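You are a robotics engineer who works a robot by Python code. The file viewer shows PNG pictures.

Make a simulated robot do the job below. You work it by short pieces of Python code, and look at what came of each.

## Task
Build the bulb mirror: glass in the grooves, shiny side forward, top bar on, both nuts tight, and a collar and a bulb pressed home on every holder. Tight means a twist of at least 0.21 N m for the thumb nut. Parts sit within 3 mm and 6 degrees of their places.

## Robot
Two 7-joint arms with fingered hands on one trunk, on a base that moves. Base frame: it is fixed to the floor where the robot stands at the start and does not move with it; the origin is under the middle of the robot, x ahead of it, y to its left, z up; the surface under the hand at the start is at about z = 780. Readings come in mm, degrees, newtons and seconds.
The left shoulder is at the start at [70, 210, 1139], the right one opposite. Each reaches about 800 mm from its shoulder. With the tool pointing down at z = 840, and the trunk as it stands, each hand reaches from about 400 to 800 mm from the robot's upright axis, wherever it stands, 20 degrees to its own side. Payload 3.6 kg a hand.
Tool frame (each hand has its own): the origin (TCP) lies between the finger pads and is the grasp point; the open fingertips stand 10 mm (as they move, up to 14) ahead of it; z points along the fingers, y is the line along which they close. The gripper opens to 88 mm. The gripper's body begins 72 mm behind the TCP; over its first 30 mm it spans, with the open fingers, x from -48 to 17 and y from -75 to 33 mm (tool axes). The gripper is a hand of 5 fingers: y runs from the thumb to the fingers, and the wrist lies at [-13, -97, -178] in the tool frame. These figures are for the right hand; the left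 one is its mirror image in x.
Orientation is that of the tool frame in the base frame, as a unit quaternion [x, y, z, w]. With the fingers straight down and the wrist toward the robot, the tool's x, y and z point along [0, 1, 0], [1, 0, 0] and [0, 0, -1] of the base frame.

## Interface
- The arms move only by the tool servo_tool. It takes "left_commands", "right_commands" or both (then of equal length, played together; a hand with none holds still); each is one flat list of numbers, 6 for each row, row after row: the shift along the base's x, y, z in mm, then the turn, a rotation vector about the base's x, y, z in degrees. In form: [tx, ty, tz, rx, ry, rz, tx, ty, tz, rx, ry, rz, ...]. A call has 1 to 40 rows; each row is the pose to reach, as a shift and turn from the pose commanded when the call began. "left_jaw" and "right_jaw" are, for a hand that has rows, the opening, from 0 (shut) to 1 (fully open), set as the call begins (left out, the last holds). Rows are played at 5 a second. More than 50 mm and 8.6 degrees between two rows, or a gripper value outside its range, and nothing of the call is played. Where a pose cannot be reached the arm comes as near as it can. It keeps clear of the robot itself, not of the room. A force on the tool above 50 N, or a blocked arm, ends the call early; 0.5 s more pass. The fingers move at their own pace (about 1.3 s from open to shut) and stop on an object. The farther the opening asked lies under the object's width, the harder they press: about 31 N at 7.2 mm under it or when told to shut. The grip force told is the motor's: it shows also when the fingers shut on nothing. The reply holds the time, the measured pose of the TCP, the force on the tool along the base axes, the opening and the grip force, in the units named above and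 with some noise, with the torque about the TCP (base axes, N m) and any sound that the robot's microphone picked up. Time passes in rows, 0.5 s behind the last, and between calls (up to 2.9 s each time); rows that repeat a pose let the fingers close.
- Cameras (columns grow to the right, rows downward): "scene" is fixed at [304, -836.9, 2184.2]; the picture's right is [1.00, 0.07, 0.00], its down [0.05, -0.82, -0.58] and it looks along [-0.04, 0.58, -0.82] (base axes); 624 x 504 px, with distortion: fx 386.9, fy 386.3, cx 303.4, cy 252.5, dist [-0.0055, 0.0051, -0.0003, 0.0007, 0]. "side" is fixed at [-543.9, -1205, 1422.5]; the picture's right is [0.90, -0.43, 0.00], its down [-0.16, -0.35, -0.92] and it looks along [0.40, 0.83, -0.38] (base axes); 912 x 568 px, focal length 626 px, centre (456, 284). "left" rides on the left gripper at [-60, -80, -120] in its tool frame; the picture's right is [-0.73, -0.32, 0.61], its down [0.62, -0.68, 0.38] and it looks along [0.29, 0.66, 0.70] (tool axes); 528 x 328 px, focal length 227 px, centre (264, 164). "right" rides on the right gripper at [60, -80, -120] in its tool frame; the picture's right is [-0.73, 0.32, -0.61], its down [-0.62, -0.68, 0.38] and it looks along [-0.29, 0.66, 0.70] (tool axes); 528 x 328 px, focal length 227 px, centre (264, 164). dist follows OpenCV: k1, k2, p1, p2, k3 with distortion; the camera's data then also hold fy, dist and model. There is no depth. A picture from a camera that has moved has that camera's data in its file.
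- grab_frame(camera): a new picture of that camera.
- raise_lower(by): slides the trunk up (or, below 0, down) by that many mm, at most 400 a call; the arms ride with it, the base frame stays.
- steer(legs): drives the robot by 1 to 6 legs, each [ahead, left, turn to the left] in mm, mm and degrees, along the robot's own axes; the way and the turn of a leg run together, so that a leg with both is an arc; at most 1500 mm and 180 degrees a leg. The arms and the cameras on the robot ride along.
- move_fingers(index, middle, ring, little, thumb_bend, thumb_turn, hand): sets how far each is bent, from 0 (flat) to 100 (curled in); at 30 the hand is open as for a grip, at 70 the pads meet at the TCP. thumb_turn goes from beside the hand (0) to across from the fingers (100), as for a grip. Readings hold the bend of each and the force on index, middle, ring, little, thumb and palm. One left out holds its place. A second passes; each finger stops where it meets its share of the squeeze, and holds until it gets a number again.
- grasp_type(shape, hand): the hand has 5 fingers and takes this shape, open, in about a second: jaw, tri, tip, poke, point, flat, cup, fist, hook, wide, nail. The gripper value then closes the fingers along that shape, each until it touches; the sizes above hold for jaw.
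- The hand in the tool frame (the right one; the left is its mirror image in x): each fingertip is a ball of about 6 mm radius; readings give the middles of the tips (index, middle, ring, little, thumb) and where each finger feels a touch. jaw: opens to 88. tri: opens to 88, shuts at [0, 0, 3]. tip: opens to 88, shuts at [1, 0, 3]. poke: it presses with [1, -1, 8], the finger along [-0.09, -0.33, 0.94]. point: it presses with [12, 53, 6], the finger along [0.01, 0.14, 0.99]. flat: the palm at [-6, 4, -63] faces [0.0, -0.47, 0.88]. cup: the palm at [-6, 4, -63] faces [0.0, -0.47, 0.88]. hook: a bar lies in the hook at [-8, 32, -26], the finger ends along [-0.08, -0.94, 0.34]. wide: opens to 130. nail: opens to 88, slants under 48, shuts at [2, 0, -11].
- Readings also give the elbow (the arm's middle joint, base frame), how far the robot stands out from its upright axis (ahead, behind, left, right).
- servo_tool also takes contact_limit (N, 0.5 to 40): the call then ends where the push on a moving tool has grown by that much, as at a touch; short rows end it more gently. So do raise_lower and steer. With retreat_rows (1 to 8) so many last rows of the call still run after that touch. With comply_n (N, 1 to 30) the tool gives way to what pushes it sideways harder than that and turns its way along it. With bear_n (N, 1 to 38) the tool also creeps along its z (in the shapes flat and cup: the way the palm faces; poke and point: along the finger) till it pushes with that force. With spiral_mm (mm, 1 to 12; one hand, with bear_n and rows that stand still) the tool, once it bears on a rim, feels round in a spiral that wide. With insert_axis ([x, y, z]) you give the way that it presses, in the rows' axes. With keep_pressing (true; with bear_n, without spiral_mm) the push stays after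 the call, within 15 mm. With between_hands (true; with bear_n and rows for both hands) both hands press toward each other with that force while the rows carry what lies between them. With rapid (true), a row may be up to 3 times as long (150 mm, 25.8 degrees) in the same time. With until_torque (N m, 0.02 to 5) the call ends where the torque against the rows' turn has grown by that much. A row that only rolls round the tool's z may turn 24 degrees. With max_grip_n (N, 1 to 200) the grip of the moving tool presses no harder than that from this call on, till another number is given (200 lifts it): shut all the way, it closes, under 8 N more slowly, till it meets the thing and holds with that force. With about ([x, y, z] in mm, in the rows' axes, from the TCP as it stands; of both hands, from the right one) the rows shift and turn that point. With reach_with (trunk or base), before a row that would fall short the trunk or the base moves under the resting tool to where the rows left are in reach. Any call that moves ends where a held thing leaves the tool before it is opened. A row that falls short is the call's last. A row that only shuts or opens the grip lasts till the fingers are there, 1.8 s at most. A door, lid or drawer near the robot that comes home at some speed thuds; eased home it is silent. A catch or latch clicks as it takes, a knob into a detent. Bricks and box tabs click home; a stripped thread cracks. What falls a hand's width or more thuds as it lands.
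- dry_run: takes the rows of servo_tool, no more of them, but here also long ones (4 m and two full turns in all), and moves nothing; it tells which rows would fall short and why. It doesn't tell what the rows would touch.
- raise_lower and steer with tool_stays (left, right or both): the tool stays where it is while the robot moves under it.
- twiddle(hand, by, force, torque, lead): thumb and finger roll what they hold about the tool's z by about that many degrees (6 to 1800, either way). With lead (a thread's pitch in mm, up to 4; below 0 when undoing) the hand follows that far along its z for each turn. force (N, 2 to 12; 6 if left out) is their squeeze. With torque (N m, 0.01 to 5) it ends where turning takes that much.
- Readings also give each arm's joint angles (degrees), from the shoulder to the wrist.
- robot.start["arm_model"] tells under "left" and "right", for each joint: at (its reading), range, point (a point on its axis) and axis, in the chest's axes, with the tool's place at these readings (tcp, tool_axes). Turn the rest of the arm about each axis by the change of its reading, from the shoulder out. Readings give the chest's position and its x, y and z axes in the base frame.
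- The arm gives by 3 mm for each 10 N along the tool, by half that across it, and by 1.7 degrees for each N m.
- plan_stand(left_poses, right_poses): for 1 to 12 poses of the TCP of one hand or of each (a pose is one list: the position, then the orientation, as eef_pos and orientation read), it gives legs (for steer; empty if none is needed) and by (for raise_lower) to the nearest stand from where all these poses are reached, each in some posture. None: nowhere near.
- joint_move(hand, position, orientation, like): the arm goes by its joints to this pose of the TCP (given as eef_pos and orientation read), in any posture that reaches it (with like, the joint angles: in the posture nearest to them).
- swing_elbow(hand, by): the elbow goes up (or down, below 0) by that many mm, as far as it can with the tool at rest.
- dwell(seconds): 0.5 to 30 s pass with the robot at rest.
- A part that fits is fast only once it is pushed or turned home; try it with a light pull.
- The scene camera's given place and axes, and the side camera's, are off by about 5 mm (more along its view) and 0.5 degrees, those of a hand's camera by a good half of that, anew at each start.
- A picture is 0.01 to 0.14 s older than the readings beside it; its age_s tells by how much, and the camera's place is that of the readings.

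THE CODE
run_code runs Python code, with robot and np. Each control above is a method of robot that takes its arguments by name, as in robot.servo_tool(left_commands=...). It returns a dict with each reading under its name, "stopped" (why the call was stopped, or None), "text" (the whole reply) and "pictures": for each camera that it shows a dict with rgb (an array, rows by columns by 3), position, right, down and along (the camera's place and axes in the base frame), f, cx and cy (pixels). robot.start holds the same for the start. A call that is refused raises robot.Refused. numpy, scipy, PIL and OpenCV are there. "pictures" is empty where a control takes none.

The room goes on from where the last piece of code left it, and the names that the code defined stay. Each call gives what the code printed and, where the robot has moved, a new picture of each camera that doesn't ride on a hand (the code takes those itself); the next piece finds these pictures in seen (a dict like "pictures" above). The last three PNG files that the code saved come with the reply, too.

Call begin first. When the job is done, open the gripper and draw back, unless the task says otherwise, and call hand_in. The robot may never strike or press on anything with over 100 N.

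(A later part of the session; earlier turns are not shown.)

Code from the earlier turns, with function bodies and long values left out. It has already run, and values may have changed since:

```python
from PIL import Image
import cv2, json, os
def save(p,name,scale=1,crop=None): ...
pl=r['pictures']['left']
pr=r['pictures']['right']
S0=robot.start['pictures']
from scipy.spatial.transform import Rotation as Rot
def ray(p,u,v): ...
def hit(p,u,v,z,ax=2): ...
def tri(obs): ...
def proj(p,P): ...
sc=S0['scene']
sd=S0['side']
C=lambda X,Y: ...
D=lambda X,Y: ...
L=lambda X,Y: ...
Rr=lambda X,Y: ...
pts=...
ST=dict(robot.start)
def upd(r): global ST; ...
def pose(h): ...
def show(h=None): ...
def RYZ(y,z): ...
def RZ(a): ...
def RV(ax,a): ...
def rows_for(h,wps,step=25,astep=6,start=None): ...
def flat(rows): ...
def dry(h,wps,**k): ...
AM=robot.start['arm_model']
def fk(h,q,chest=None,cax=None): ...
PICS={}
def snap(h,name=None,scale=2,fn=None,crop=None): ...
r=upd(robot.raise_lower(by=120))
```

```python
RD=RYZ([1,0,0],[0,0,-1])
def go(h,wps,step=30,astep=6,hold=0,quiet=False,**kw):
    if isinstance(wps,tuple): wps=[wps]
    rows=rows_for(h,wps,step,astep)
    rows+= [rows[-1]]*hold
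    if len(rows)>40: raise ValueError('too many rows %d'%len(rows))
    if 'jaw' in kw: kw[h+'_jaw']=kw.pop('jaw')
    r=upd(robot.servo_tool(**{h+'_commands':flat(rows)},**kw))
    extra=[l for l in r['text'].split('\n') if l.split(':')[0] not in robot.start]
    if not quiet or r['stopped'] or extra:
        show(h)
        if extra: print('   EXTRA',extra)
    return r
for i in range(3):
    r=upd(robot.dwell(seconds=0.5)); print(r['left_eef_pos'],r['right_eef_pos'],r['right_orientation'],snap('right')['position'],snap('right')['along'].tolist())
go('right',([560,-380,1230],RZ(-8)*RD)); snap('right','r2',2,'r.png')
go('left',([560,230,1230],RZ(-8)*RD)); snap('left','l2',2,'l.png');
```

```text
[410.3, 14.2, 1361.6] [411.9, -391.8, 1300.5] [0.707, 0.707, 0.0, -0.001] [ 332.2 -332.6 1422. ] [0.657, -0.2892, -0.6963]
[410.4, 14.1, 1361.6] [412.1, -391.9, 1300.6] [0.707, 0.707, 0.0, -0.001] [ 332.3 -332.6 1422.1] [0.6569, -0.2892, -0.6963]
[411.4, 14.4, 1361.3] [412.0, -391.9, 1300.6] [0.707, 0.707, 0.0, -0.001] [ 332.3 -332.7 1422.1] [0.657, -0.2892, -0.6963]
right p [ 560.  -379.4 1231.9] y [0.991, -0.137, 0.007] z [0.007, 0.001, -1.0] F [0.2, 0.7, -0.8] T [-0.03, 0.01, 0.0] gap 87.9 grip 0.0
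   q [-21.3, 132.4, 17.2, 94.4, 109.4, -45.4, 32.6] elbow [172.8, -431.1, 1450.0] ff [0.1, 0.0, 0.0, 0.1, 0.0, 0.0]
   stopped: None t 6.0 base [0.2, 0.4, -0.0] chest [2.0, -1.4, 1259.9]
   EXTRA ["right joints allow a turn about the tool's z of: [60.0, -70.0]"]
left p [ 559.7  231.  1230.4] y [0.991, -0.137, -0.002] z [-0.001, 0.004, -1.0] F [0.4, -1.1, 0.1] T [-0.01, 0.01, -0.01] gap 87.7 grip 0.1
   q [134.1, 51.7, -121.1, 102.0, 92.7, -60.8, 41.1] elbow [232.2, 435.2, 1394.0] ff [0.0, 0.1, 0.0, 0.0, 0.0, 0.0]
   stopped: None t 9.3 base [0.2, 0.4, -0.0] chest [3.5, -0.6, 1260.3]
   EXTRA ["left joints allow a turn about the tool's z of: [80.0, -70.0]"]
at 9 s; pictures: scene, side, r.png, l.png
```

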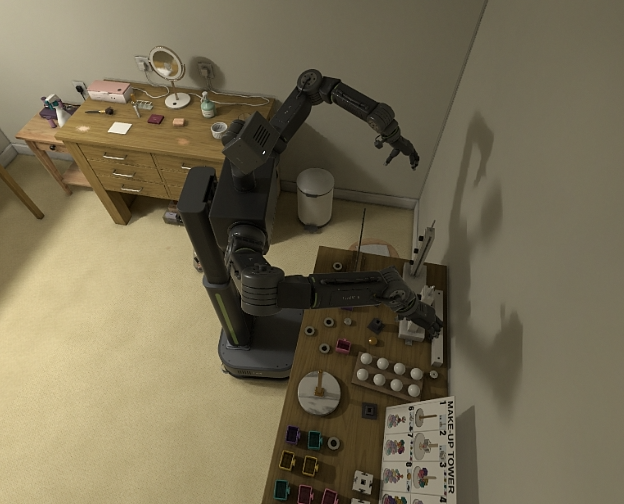

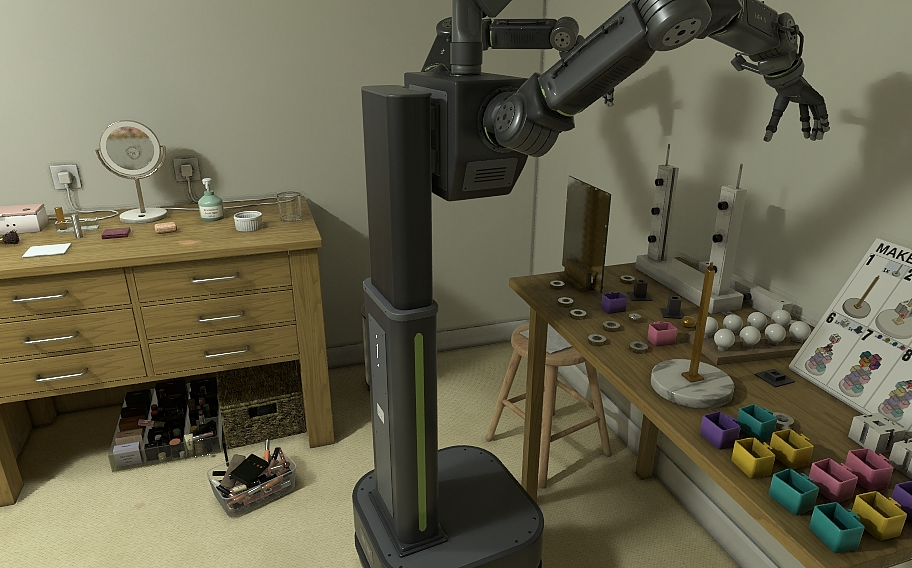

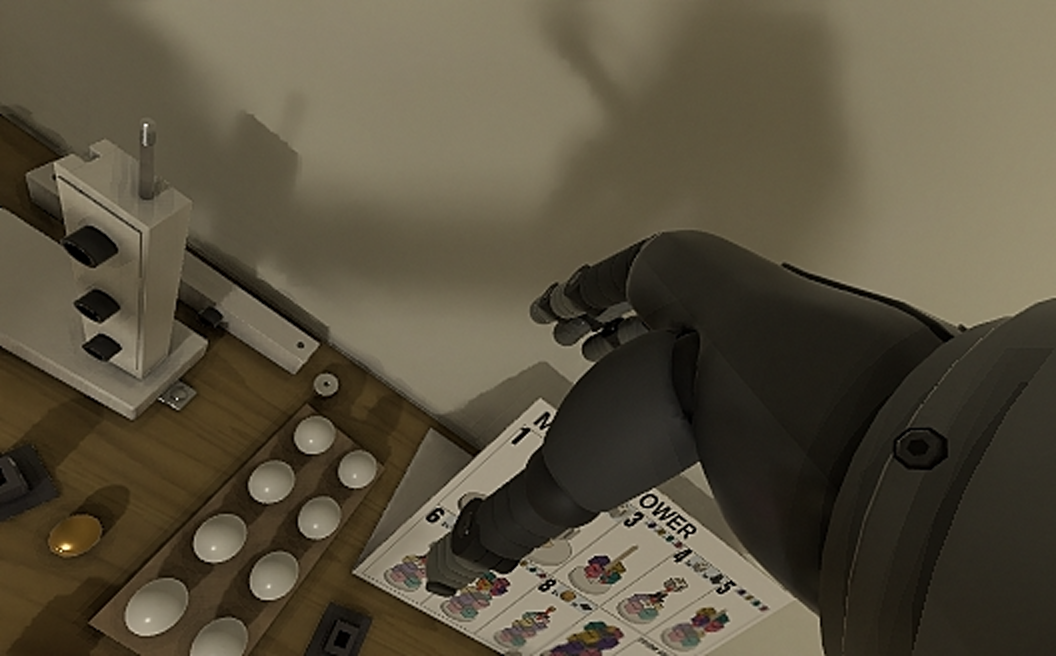

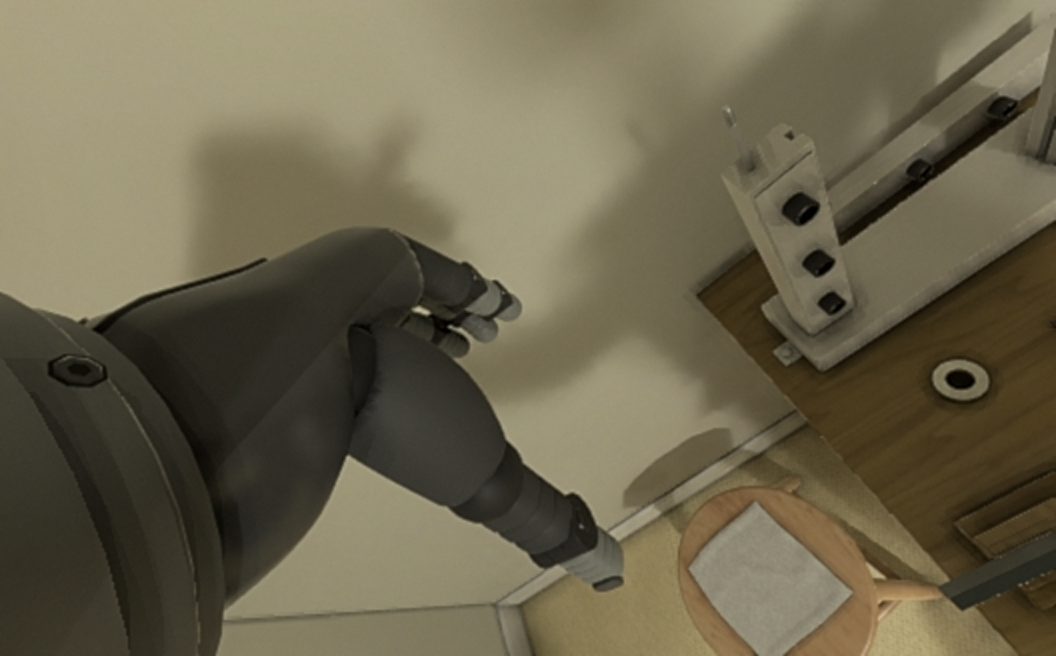

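```python
def go(h,wps,step=30,astep=6,hold=0,quiet=False,**kw):
    if isinstance(wps,tuple): wps=[wps]
    rows=rows_for(h,wps,step,astep)
    rows+= [rows[-1]]*hold
    if len(rows)>40: raise ValueError('too many rows %d'%len(rows))
    if 'jaw' in kw: kw[h+'_jaw']=kw.pop('jaw')
    r=upd(getattr(robot,'servo_tool')(**{h+'_commands':flat(rows)},**kw))
    extra=[l for l in r['text'].split('\n') if l.split(':')[0] not in robot.start and 'joints allow' not in l]
    if not quiet or r['stopped'] or extra:
        show(h)
        if extra: print('   EXTRA',extra)
    return r
def settle(s=0.5): return upd(robot.dwell(seconds=s))
go('right',([640,-300,1200],RZ(10)*RD)); settle(); snap('right','r3',2,'r.png')
go('left',([700,170,1230],RV([0,1,0],12)*RZ(-30)*RD)); settle(); snap('left','l3',2,'l.png');
```

```text
right p [ 640.6 -299.4 1199.6] y [0.985, 0.17, -0.004] z [-0.004, 0.001, -1.0] F [0.6, -0.1, -0.9] T [-0.03, 0.06, 0.01] gap 87.9 grip 0.1
   q [-45.0, 139.9, 36.1, 77.6, 120.0, -43.1, 11.7] elbow [261.3, -391.5, 1414.6] ff [0.0, 0.0, 0.1, 0.0, 0.0, 0.0]
   stopped: None t 11.2 base [0.2, 0.4, -0.0] chest [3.7, 0.9, 1258.6]
left p [ 694.   173.8 1231.4] y [0.855, -0.49, -0.17] z [-0.198, -0.005, -0.98] F [0.4, 0.2, 0.1] T [-0.02, 0.02, -0.03] gap 87.7 grip 0.1
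   q [107.4, 8.5, -104.1, 13.3, 121.0, -81.1, -22.1] elbow [365.5, 223.3, 1343.1] ff [0.0, 0.0, 0.0, 0.0, 0.0, 0.0]
   stopped: None t 13.6 base [0.2, 0.4, -0.0] chest [4.1, 0.2, 1258.4]
   EXTRA ['left hand out of reach, approached as far as the arm can: row 6 (row 6: joint 6 at its end (1 is at the shoulder); short by 8.0 mm and 1.0 degrees)']
at 14 s; pictures: scene, side, r.png, l.png
```

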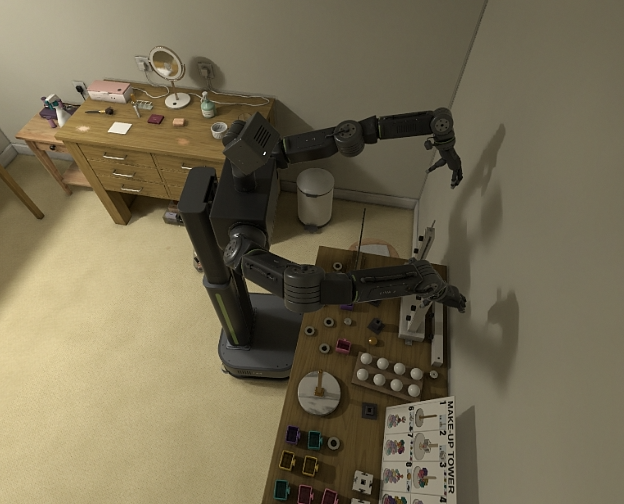

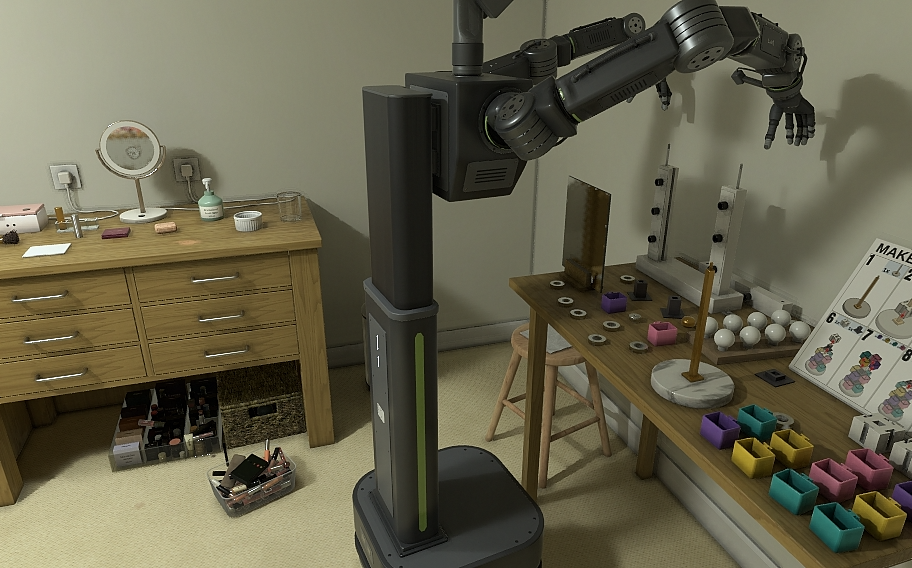

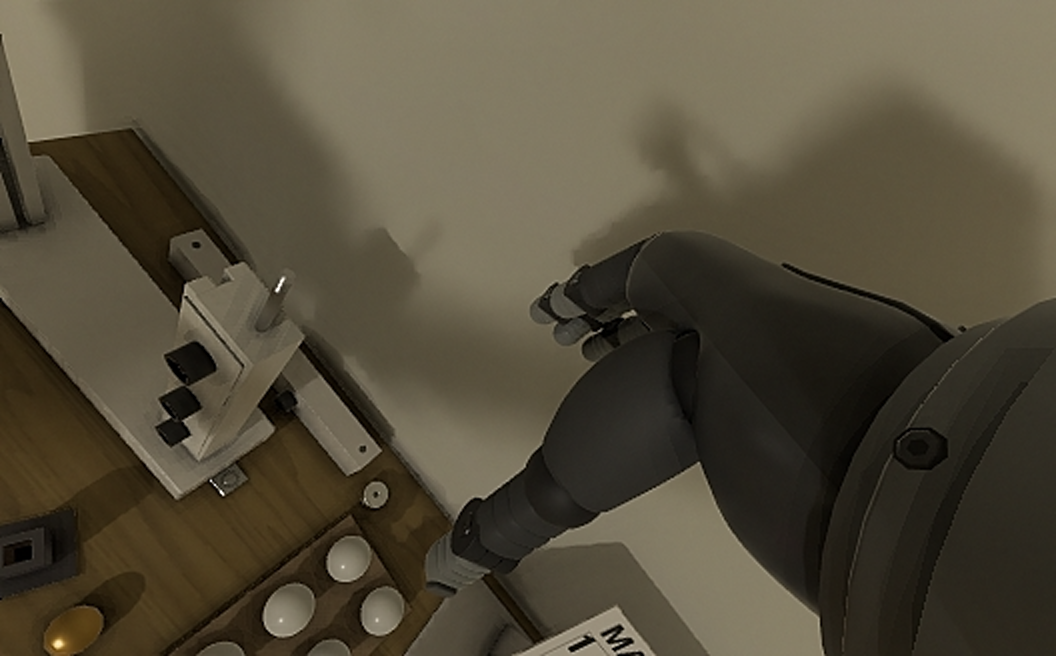

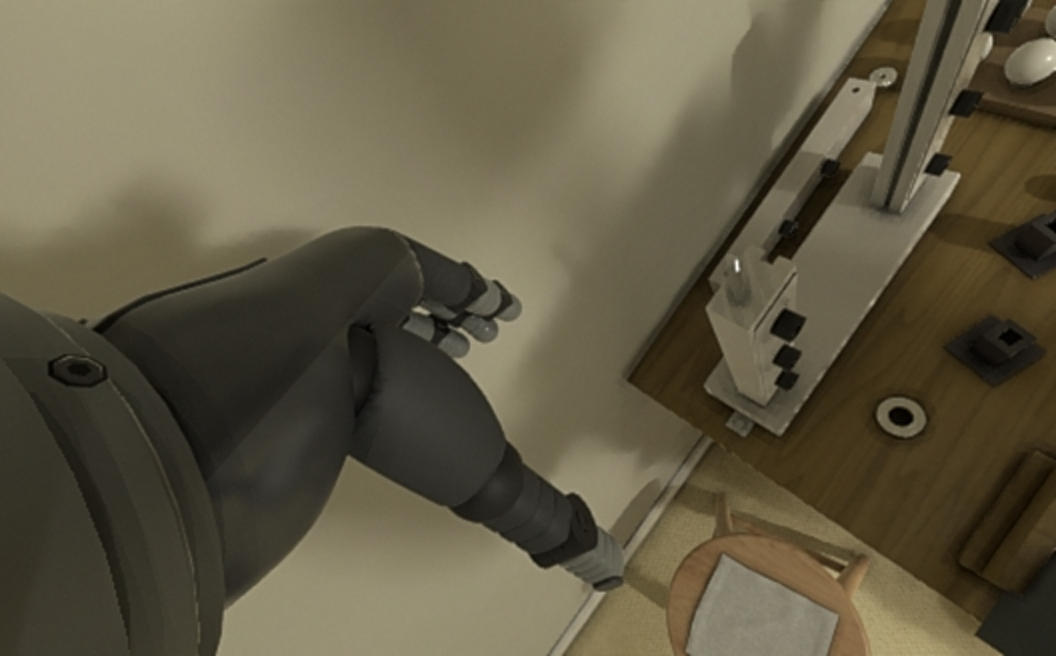

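```python
def mont(names,fn,cols=2,scale=1):
    ims=[PICS[n]['rgb'] if isinstance(n,str) else n for n in names]
    while len(ims)%cols: ims.append(np.zeros_like(ims[0]))
    a=np.vstack([np.hstack(ims[i:i+cols]) for i in range(0,len(ims),cols)]); save(a,fn,scale)
go('left',([560,230,1250],RZ(-20)*RD),quiet=True); settle(); snap('left','l4')
go('right',([560,-200,1230],RZ(20)*RD),quiet=True); settle(); snap('right','r4')
go('right',([520,-200,1200],RZ(-45)*RD),quiet=True); settle(); snap('right','r5')
go('right',([450,-250,1200],RV([0,1,0],20)*RZ(-10)*RD),quiet=True); settle(); snap('right','r6')
go('right',([480,-350,1180],RV([0,1,0],-20)*RZ(25)*RD),quiet=True); settle(); snap('right','r7')
go('right',([450,-470,1200],RZ(0)*RD),quiet=True); settle(); snap('right','r8')
show()
mont(['l4','r4','r5','r6','r7','r8'],'m.png')
```

```text
left p [ 557.9  228.4 1246.6] y [0.939, -0.343, 0.003] z [0.003, -0.0, -1.0] F [0.3, 0.3, 0.1] T [0.0, -0.04, 0.01] gap 87.7 grip 0.0
   q [134.1, 52.7, -119.1, 98.1, 102.2, -59.4, 23.0] elbow [227.7, 439.6, 1389.1] ff [0.1, 0.0, 0.1, 0.0, 0.0, 0.0]
right p [ 450.6 -472.1 1202.2] y [1.0, 0.006, 0.001] z [0.001, 0.001, -1.0] F [-0.1, 0.0, 0.2] T [-0.03, -0.05, 0.02] gap 87.9 grip 0.1
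   q [-9.5, 85.5, 36.3, 104.9, 84.5, -80.6, 12.1] elbow [92.6, -515.3, 1248.8] ff [0.1, 0.1, 0.1, 0.1, 0.0, 0.0]
   stopped: None t 30.1 base [0.2, 0.4, -0.0] chest [3.7, -0.9, 1258.5]
at 30 s; pictures: scene, side, m.png
```

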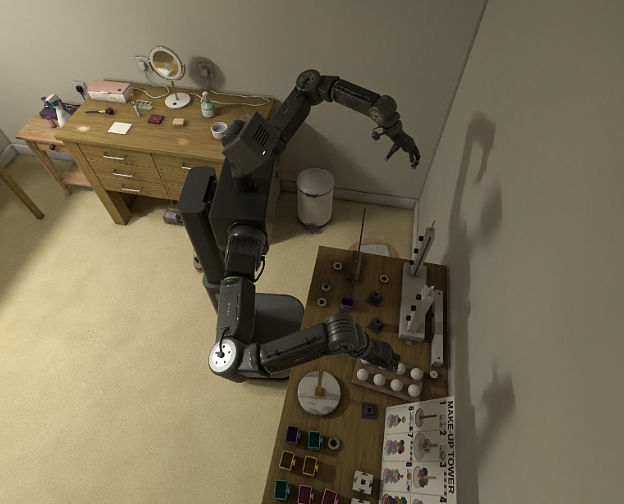

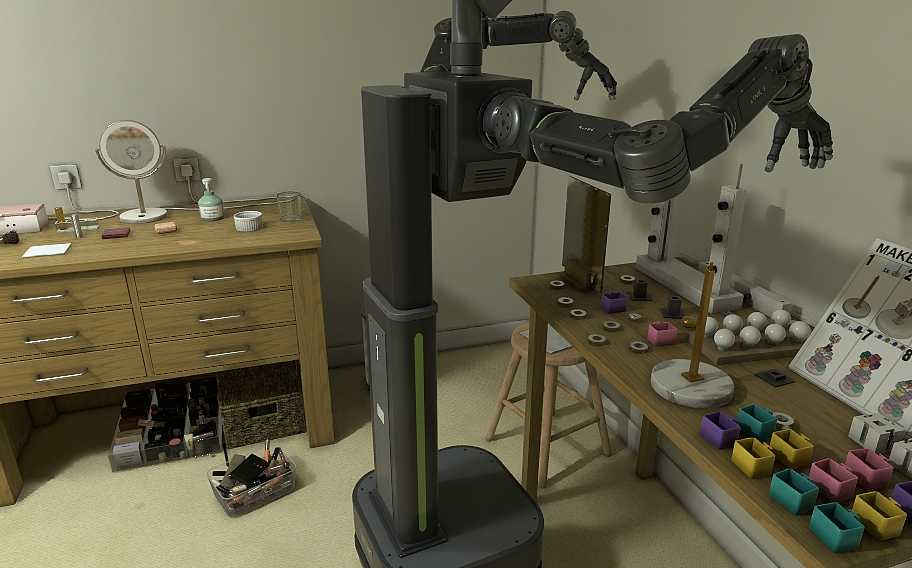

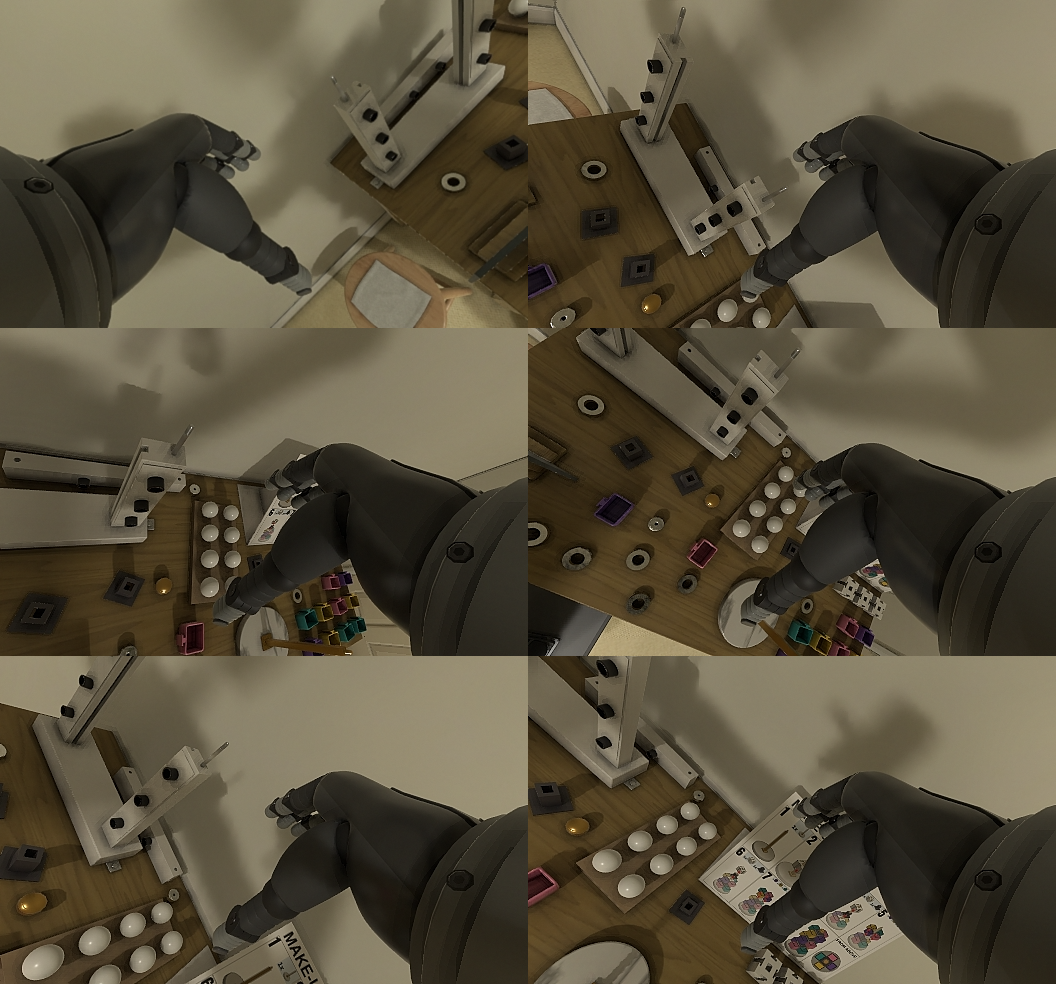

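```python
from scipy.optimize import least_squares
from scipy.ndimage import map_coordinates, gaussian_filter
P=PICS
o=lambda n,X,Y,s=2:(P[n],X/s,Y/s)
B0={}
r0b=[(547,840),(650,763),(735,699),(806,646),(635,932),(728,849),(805,779),(870,720)]
r1b=[(252,445),(297,411),(335,381),(369,356),(289,483),(331,447),(366,415),(397,388)]
r8b=[(607,861),(640,841),(667,825),(691,811),(631,886),(662,864),(686,846),(707,831)]
r2b=[(156,606),(220,538),(271,482),(315,435),None,(273,577),(320,517),(357,469)]
for i in range(8):
    ob=[o('r0',*r0b[i],4),o('r1',*r1b[i]),o('r8',r8b[i][0]-528,r8b[i][1]-656,1)]
    if r2b[i]: ob.append(o('r2',*r2b[i]))
    B0[i+1],e=tri(ob); print(i+1,B0[i+1],e)
pp={'nutB':[o('r0',823,583,4),o('r1',380,325),o('r2',326,384),o('r3',375,494),L(904,250),o('l1',896,183),o('l3',883,77)],
'holeR':[o('r0',795,499,4),o('r1',366,290),o('r2',300,345),o('r3',362,449),L(805,264),o('l1',853,188),o('l3',855,90)],
'holeL':[o('r0',459,163,4),o('r1',217,148),o('r3',196,245),L(427,518),o('l1',683,294)],
'nutA':[L(1083,824),Rr(73,767),o('r1',56,420),o('l1',970,439),o('r6',656-528,524-328,1)],
'col1':[L(518,818),o('l1',727,430),o('l2',960,379),o('l3',901,416),o('r4',594-528,169,1),o('r6',591-528,405-328,1)],
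'studRtop':[o('r1',329,98),o('r2',148,121),o('r3',287,274),o('l1',776,117)],
'studRbase':[o('r1',314,144),o('r2',147,195),o('r3',264,326),o('l1',786,156),L(633,120),Rr(714,68)],
'studLtop':[L(55,460),o('l1',541,288),o('l2',726,107),o('r4',684-528,9,1)],
'studLbase':[L(120,513),o('l1',564,305),o('l2',745,165),o('r4',676-528,39,1)],
}
for k,ob in pp.items(): print(k,*tri(ob))
```

```text
1 [ 479.2 -336.   817.6] [0.7 0.5 0.7 0.8]
2 [ 537.2 -350.6  820.9] [1.1 0.7 0.7 0.4]
3 [ 595.4 -364.5  821.4] [1.6 0.3 1.6 0.5]
4 [ 655.5 -379.6  819.2] [1.3 0.7 1.3 0.6]
5 [ 463.7 -394.4  823.6] [0.5 0.2 0.7]
6 [ 522.1 -409.   823.5] [0.7 0.6 0.8 1.2]
7 [ 581.7 -423.   820.6] [1.  0.4 1.3 0.7]
8 [ 639.8 -437.1  820.5] [1.3 0.7 1.3 0.5]
nutB [ 723.5 -365.4  794. ] [1.  1.8 0.9 0.7 1.  2.7 1.5]
holeR [ 738.3 -316.6  825.7] [1.1 2.7 1.9 1.3 1.3 3.9 1.9]
holeL [774.5 -48.6 824. ] [1.6 3.7 1.9 2.1 4.8]
nutA [ 415.9 -178.6  789.2] [1.3 1.  2.1 4.1 3. ]
col1 [566.9  27.6 791.4] [1.  2.8 1.6 1.4 1.8 4.5]
studRtop [ 652.  -204.8 1136.4] [1.9 0.4 0.1 1.7]
studRbase [ 654.2 -205.3 1080.1] [1.9 1.8 1.  3.4 0.8 0.7]
studLtop [ 687.2   61.6 1138.5] [1.6 1.  3.2 2.2]
studLbase [ 691.1   63.5 1086.2] [0.4 2.  1.  2.7]
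at 30 s; pictures: none, as the robot has not moved
```

```python
th=np.radians(-7.85); O=np.array([672.5,-71,0])
def toF(Pw):
    a=np.array([np.cos(th),np.sin(th),0]);b=np.array([-np.sin(th),np.cos(th),0]); d=np.array(Pw)-O
    return np.array([d@a,d@b,d[2]])
for k,ob in {'fi':[o('r2',55,163),o('r3',185,284),L(543,172)],'bi':[o('r2',104,139),o('r3',243,262)],'bo':[o('r2',191,202),o('r3',304,339),Rr(764,95)],'fo':[o('r2',149,226),o('r3',248,367),Rr(712,112),L(692,112)]}.items():
    Q,e=tri(ob); print(k,toF(Q),e, toF(hit(*ob[0],1082)))
save(P['r2'],'a.png',8,(10,45,130,195))
save(P['r3'],'b.png',8,(70,100,200,260))
save(P['l2'],'c.png',8,(345,40,450,190))
```

```text
fi [ -17.5 -102.8 1091.6] [ 6.7  4.4 11. ] [ -18.4 -103.5 1082. ]
bi [  11.6 -100.4 1078.3] [0.5 0.5] [   9.  -102.3 1082. ]
bo [  10.  -151.  1081.5] [0.  0.9 0.9] [   9.8 -151.2 1082. ]
fo [ -17.  -149.7 1079.6] [1.2 1.6 0.5 1. ] [ -16.9 -150.4 1082. ]
at 30 s; pictures: a.png, b.png, c.png
```

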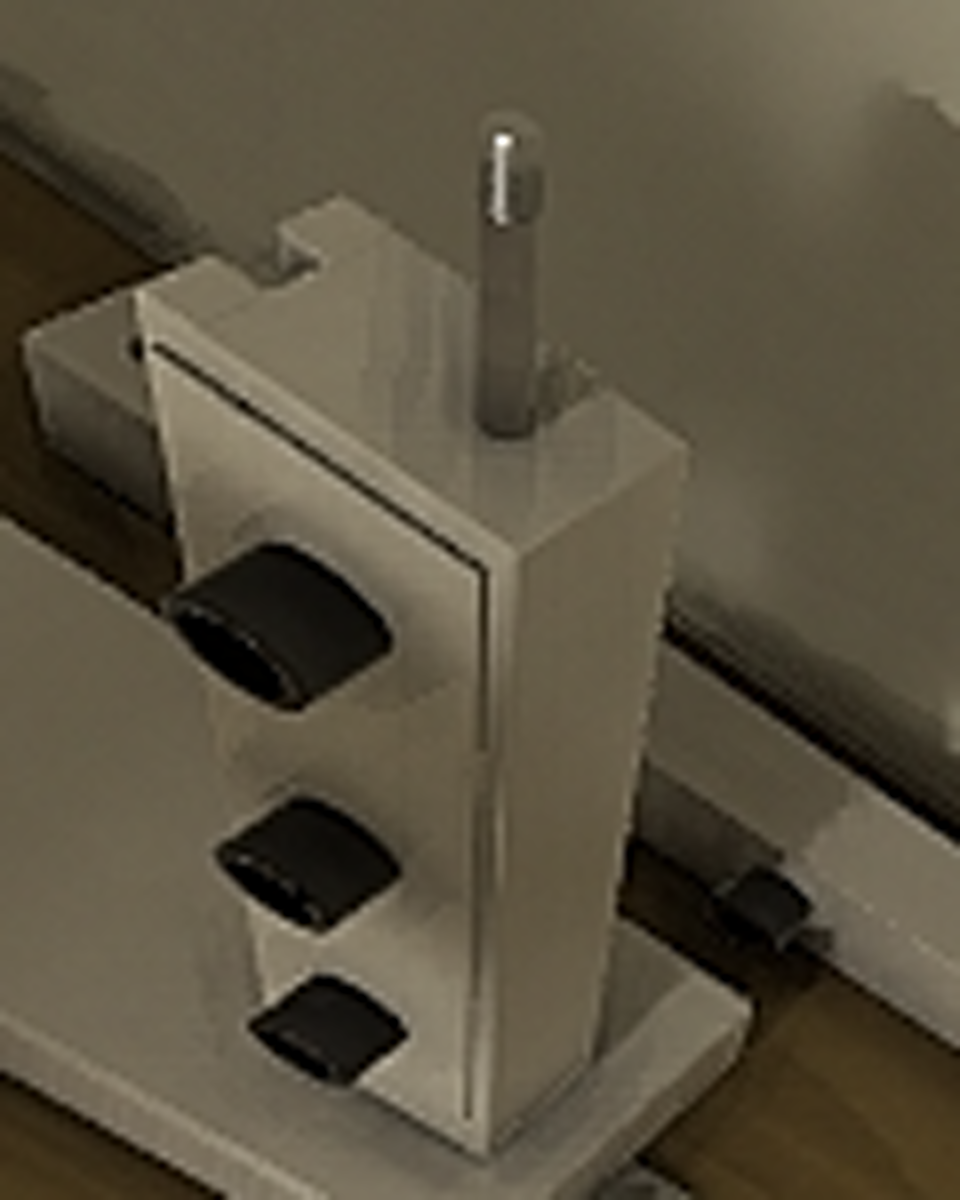

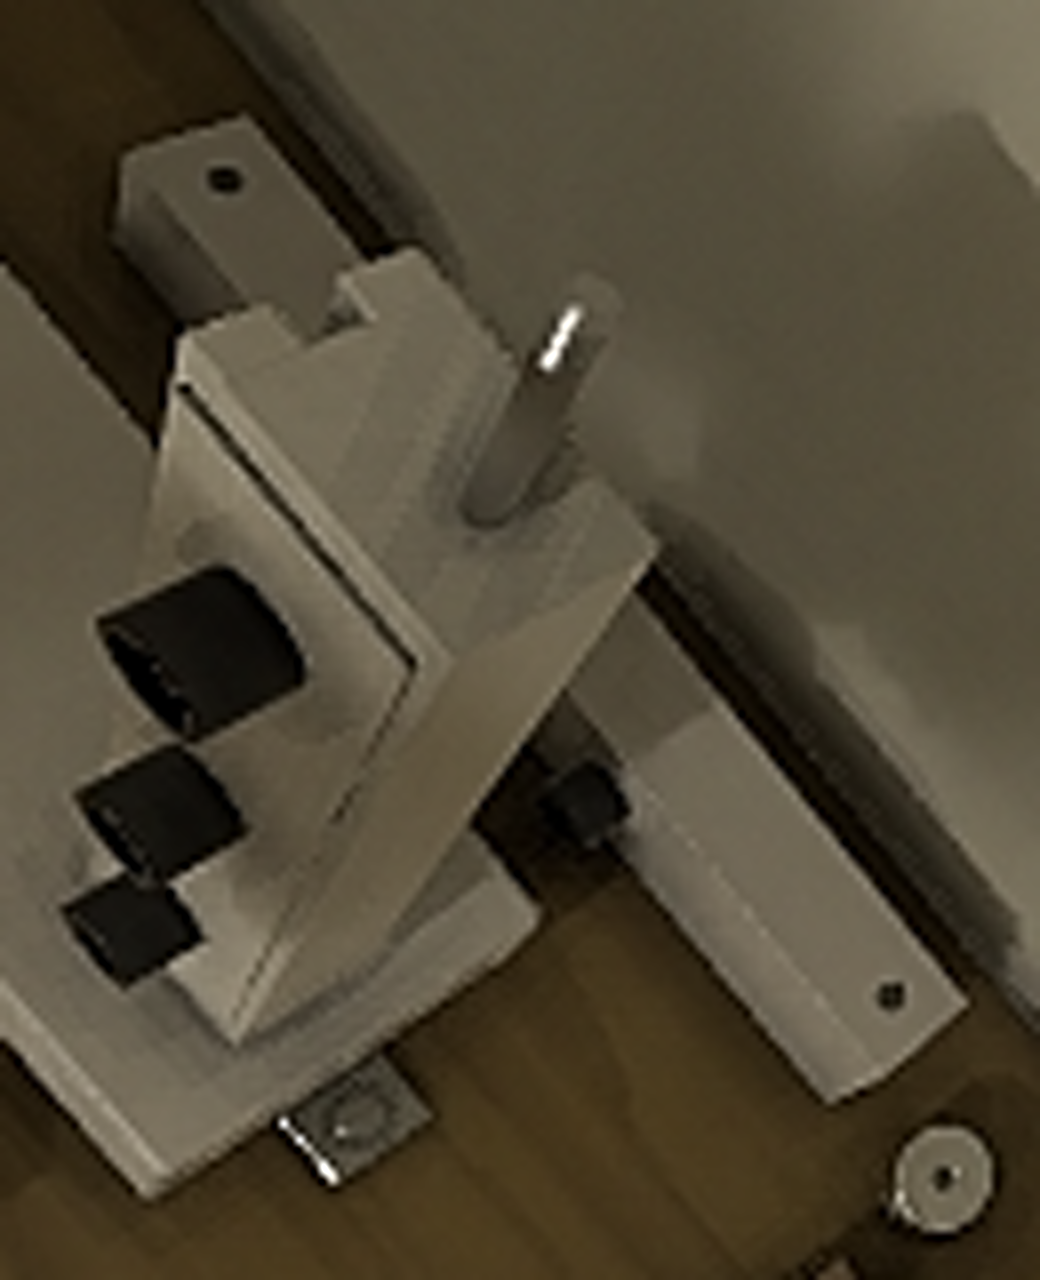

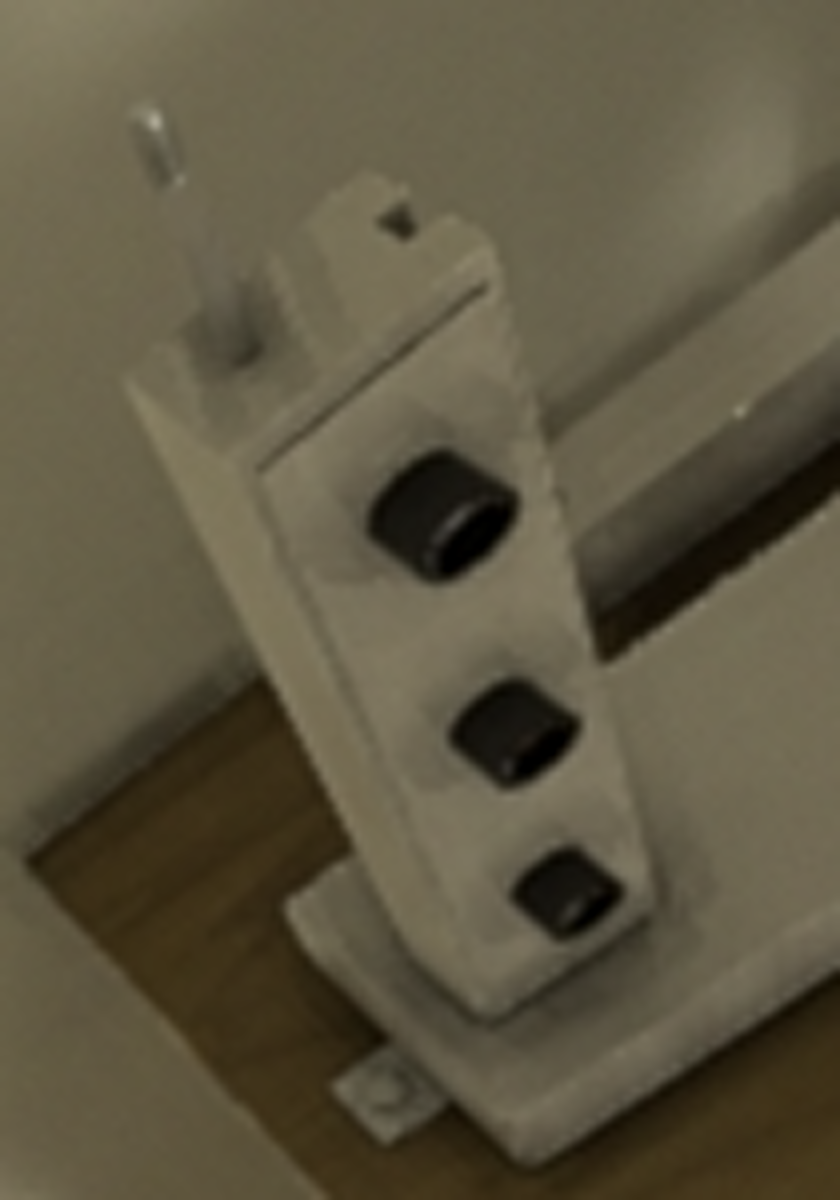

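```python
CAL={'left':np.zeros(6),'right':np.zeros(6),'scene':np.zeros(6),'side':np.zeros(6)}
def camR(p):
    M=np.c_[p['right'],p['down'],p['along']]; U,_,Vt=np.linalg.svd(M); return U@Vt
def corr(p,c=None,n=None):
    if p.get('corr'): return p
    c=CAL[p['cam']] if c is None else c
    if 'M' not in p: p['M']=camR(p)
    M=p['M']; q=dict(p); pos=p['position']+M@c[:3]; M2=M@Rot.from_rotvec(np.radians(c[3:6])).as_matrix()
    if n is not None:
        pos=pos+n[:3]; M2=Rot.from_rotvec(np.radians(n[3:6])).as_matrix()@M2
    q.update(position=pos,right=M2[:,0],down=M2[:,1],along=M2[:,2],M=M2,corr=True); return q
def projN(p,X):
    d=(np.atleast_2d(X)-p['position'])@np.c_[p['right'],p['down'],p['along']]
    x=d[:,0]/d[:,2];y=d[:,1]/d[:,2]
    if 'dist' in p:
        k1,k2,p1,p2,k3=p['dist']; r2=x*x+y*y; k=1+k1*r2+k2*r2*r2+k3*r2**3
        x,y=x*k+2*p1*x*y+p2*(r2+2*x*x), y*k+p1*(r2+2*y*y)+2*p2*x*y
    return np.c_[p['cx']+p['f']*x,p['cy']+p.get('fy',p['f'])*y]
ANG=np.linspace(0,2*np.pi,64,endpoint=False)
def basis(n):
    n=np.array(n,float);n=n/np.linalg.norm(n); t=np.array([1,0,0.]) if abs(n[0])<0.7 else np.array([0,1,0.])
    u=np.cross(n,t);u/=np.linalg.norm(u);return u,np.cross(n,u)
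def circ(c,n,r):
    u,v=basis(n); return np.array(c)+r*(np.outer(np.cos(ANG),u)+np.outer(np.sin(ANG),v))
def ppts(pr,p):
    t=pr[0]
    if t=='sph':
        c,r=pr[1],pr[2]; d=c-p['position'];D_=np.linalg.norm(d); return circ(c-d*(r*r/D_**2),d,r*np.sqrt(1-r*r/D_**2))
    if t=='circ': return circ(pr[1],pr[2],pr[3])
    if t=='cyl':
        n=np.array(pr[2])-np.array(pr[1]); return np.vstack([circ(pr[1],n,pr[3]),circ(pr[2],n,pr[3])])
    if t in('line','hull'): return np.array(pr[1])
HM=np.array([(264,145),(285,130),(320,112),(350,112),(395,128),(480,155),(528,145),(528,328),(405,328),(405,300),(350,240),(300,268),(245,292),(222,302),(208,292),(210,270),(225,250),(268,215),(280,188),(268,170)],float)
def handmask(cam):
    m=np.zeros((328,528),np.uint8); h=HM.copy()
    if cam=='left': h[:,0]=528-h[:,0]
    cv2.fillPoly(m,[h.astype(np.int32)],1); return m
MASK={c:handmask(c) for c in('left','right')}
def gray(p):
    if 'g' not in p: p['g']=gaussian_filter(p['rgb'].astype(float).mean(2),0.6)
    return p['g']
def samples(pr,q,sp=2.0):
    X=ppts(pr,q)
    if ((X-q['position'])@q['along']).min()<20: return np.zeros((0,2)),np.zeros((0,2))
    uv=projN(q,X)
    if np.abs(uv).max()>3000: return np.zeros((0,2)),np.zeros((0,2))
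    if pr[0]=='line':
        d=uv[1]-uv[0];l=np.linalg.norm(d);k=int(min(25,max(2,l/sp/1.5)));t=(np.arange(k)+0.5)/k
        return uv[0]+np.outer(t,d),np.tile(np.array([d[1],-d[0]])/l,(k,1))
    H=uv[cv2.convexHull(uv.astype(np.float32),returnPoints=False)[:,0]]
    E=np.roll(H,-1,0)-H;l=np.linalg.norm(E,axis=1);cs=np.r_[0,np.cumsum(l)];k=int(np.clip(cs[-1]/sp,8,48))
    s=(np.arange(k)+0.5)/k*cs[-1];i=np.searchsorted(cs,s)-1
    pt=H[i]+E[i]*((s-cs[i])/l[i])[:,None];n=np.c_[E[i,1],-E[i,0]]/l[i,None]
    n*=np.sign(((pt-H.mean(0))*n).sum(1))[:,None]
    return pt,n
def findedges(p,pt,n,pol,rng,thr,usemask=True):
    g=gray(p);Hh,W=g.shape
    ok=(pt[:,0]>rng+2)&(pt[:,0]<W-rng-2)&(pt[:,1]>rng+2)&(pt[:,1]<Hh-rng-2)
    pt,n=pt[ok],n[ok]
    if usemask and p['cam'] in MASK and len(pt):
        ok=p.get('mask',MASK[p['cam']])[pt[:,1].astype(int),pt[:,0].astype(int)]==0; pt,n=pt[ok],n[ok]
    if not len(pt): return pt,n
    s=np.arange(-rng-0.5,rng+0.51,0.125)
    xy=pt[:,None,:]+s[None,:,None]*n[:,None,:]
    if 'gs' not in p:
        from scipy.ndimage import spline_filter; p['gs']=spline_filter(g,3)
    v=map_coordinates(p['gs'],[xy[...,1]-0.5,xy[...,0]-0.5],order=3,prefilter=False)
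    d=v[:,:-8]-v[:,8:]; s2=s[4:-4]
    d=np.abs(d) if pol==0 else d*pol
    j=d.argmax(1);ok=(d.max(1)>thr)&(j>0)&(j<len(s2)-1)
    return (pt+s2[j][:,None]*n)[ok],n[ok]
def pres(pr,q,m,n):
    uv=projN(q,ppts(pr,q))
    if pr[0]=='line':
        d=uv[1]-uv[0];nn=np.array([d[1],-d[0]])/np.linalg.norm(d);return (m-uv[0])@nn
    return (m*n).sum(1)-(n@uv.T).max(1)
def fit(model,par,free,views,rngs=(3,2,1.5),cal=(),nuis=None,prior={},thr=6,verbose=True,usemask=True,fs=0.4):
    par=dict(par);NU={v:np.zeros(6) for v in views};cals={c:CAL[c].copy() for c in CAL}
    for rng in rngs:
        prs=model(par);obs=[]
        for v in views:
            q=corr(P[v],cals[P[v]['cam']],NU[v])
            for k,(pr,pol,*opt) in prs.items():
                if opt and opt[0] is not None and not opt[0](v,q): continue
                pt,n=samples(pr,q)
                if not len(pt): continue
                N0=len(pt); m,n=findedges(P[v],pt,n,pol,rng,thr,usemask)
                if len(m)>=max(3,0.3*N0): obs.append((v,k,m,n))
        x0=np.r_[[par[k] for k in free],np.ravel([cals[c] for c in cal]),np.ravel([NU[v] for v in views]) if nuis else []]
        def unpack(x):
            pp=dict(par);pp.update(zip(free,x[:len(free)]));i=len(free);cc=dict(cals)
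            for c in cal: cc[c]=x[i:i+6];i+=6
            nu=dict(NU)
            if nuis:
                for v in views: nu[v]=x[i:i+6];i+=6
            return pp,cc,nu
        def f(x,split=False):
            pp,cc,nu=unpack(x);prs=model(pp);qs={v:corr(P[v],cc[P[v]['cam']],nu[v]) for v in views}
            rs=[pres(prs[k][0],qs[v],m,n) for v,k,m,n in obs]
            if split: return rs
            r=np.concatenate(rs)/fs; r=np.sign(r)*np.sqrt(np.log1p(r*r))*0.5
            ex=[(pp[k]-m_)/s_ for k,(m_,s_) in prior.items()]
            for c in cal: ex+=list(cc[c]/(np.array([3,3,3,.3,.3,.3]) if c in('left','right') else np.array([5,5,10,.5,.5,.5])))
            if nuis:
                for v in views: ex+=list(nu[v]/np.array([nuis[0]]*3+[nuis[1]]*3))
            return np.r_[r,ex]
        s=least_squares(lambda d:f(x0+d),np.zeros(len(x0)),jac=lambda d:np.array([(f(x0+d+1e-3*e)-f(x0+d-1e-3*e)) /2e-3 for e in np.eye(len(x0))]).T if len(x0)<15 else (lambda f0:np.array([(f(x0+d+1e-3*e)-f0)/1e-3 for e in np.eye(len(x0))]).T)(f(x0+d)),max_nfev=8 if len(x0)>30 else 25,x_scale='jac')
        par,cals,NU=unpack(x0+s.x)
        rs=f(x0+s.x,True)
        if verbose: print('rng',rng,'n',sum(map(len,rs)),'med',round(float(np.median(np.abs(np.concatenate(rs)))),3))
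    sig=np.sqrt(np.diag(np.linalg.pinv(s.jac.T@s.jac)))
    return dict(par=par,cal=cals,nu=NU,obs=obs,rs=rs,sig=dict(zip(free,sig)),sigx=sig)
def overlay(v,prs,fn=None,scale=3,crop=None,res=None,q=None):
    p=P[v] if isinstance(v,str) else v
    if q is None: q=corr(p) if res is None else corr(p,res['cal'][p['cam']],res['nu'][v])
    crop=crop or (0,0,p['rgb'].shape[1],p['rgb'].shape[0])
    a=cv2.resize(p['rgb'][crop[1]:crop[3],crop[0]:crop[2]],None,fx=scale,fy=scale,interpolation=cv2.INTER_CUBIC)
    a=np.clip(255*(a/255.)**0.7,0,255).astype(np.uint8)
    for k,(pr,*_) in prs.items():
        pt,n=samples(pr,q)
        for u in pt: cv2.circle(a,tuple(np.round((u-crop[:2])*scale-0.5).astype(int).tolist()),1,(255,0,0),-1)
    if res:
        for vv,k,m,n in res['obs']:
            if vv==v:
                for u in m: cv2.circle(a,tuple(np.round((u-crop[:2])*scale-0.5).astype(int).tolist()),1,(0,255,0),-1)
    if fn: Image.fromarray(a).save(fn)
    return a
UP=np.array([0,0,1.])
par=dict(ox=672.5,oy=-71,th=-7.85,fa=-17,hl=14,hr=10,hb=127,hz1=872,hz2=952,hz3=1032,bz=821,br=20,cz=791,cro=21,cri=10,hx=738.3,hy=-316.6,hx2=774.5,hy2=-48.6,hz=825,hrr=3.5,nbx=723.5,nby=-365.4,nz=794,nr=14,nax=415.9,nay=-178.6)
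for i in range(1,9): par['bx%d'%i],par['by%d'%i]=B0[i][:2]
cpos={1:(566.9,27.6),2:hit(*L(654,1184),791)[:2],3:hit(*L(931,1188),791)[:2],4:hit(*L(1135,1146),791)[:2],5:hit(*o('r6',637-528,559-328,1),791)[:2],6:hit(*o('r6',639-528,602-328,1),791)[:2],7:hit(*Rr(151,1126),791)[:2],8:hit(*o('r1',393,650),791)[:2]}
print(cpos)
for i in range(1,9): par['cx%d'%i],par['cy%d'%i]=cpos[i]
def FW(p,a,b,z):
    t=np.radians(p['th']); return np.array([p['ox']+a*np.cos(t)-b*np.sin(t),p['oy']+a*np.sin(t)+b*np.cos(t),z])
def model(p):
    d={}
    for i in range(1,9):
        d['b%d'%i]=(('sph',np.array([p['bx%d'%i],p['by%d'%i],p['bz']]),p['br']),1)
        c=np.array([p['cx%d'%i],p['cy%d'%i],p['cz']])
        d['co%d'%i]=(('circ',c,UP,p['cro']),1); d['ci%d'%i]=(('circ',c,UP,p['cri']),-1)
    for s,nm in((1,'L'),(-1,'R')):
        for j in(1,2,3):
            d['h%s%d'%(nm,j)]=(('cyl',FW(p,p['fa'],s*p['hb'],p['hz%d'%j]),FW(p,p['fa']-p['hl'],s*p['hb'],p['hz%d'%j]),p['hr']),-1)
    d['holeR']=(('circ',np.array([p['hx'],p['hy'],p['hz']]),UP,p['hrr']),-1)
    d['holeL']=(('circ',np.array([p['hx2'],p['hy2'],p['hz']]),UP,p['hrr']),-1)
    d['nB']=(('circ',np.array([p['nbx'],p['nby'],p['nz']]),UP,p['nr']),1)
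    d['nA']=(('circ',np.array([p['nax'],p['nay'],p['nz']]),UP,p['nr']),1)
    return d
overlay('r0',model(par),'a.png',3,(0,0,300,328));overlay('l0',model(par),'b.png',3,(228,0,528,328));
```

```text
{1: (566.9, 27.6), 2: array([372.1,  79.7]), 3: array([326. , -24.1]), 4: array([311.2, -96.6]), 5: array([ 340.5, -184.5]), 6: array([ 270.9, -228.2]), 7: array([ 327. , -293.7]), 8: array([ 374.1, -613.9])}
at 30 s; pictures: a.png, b.png
```

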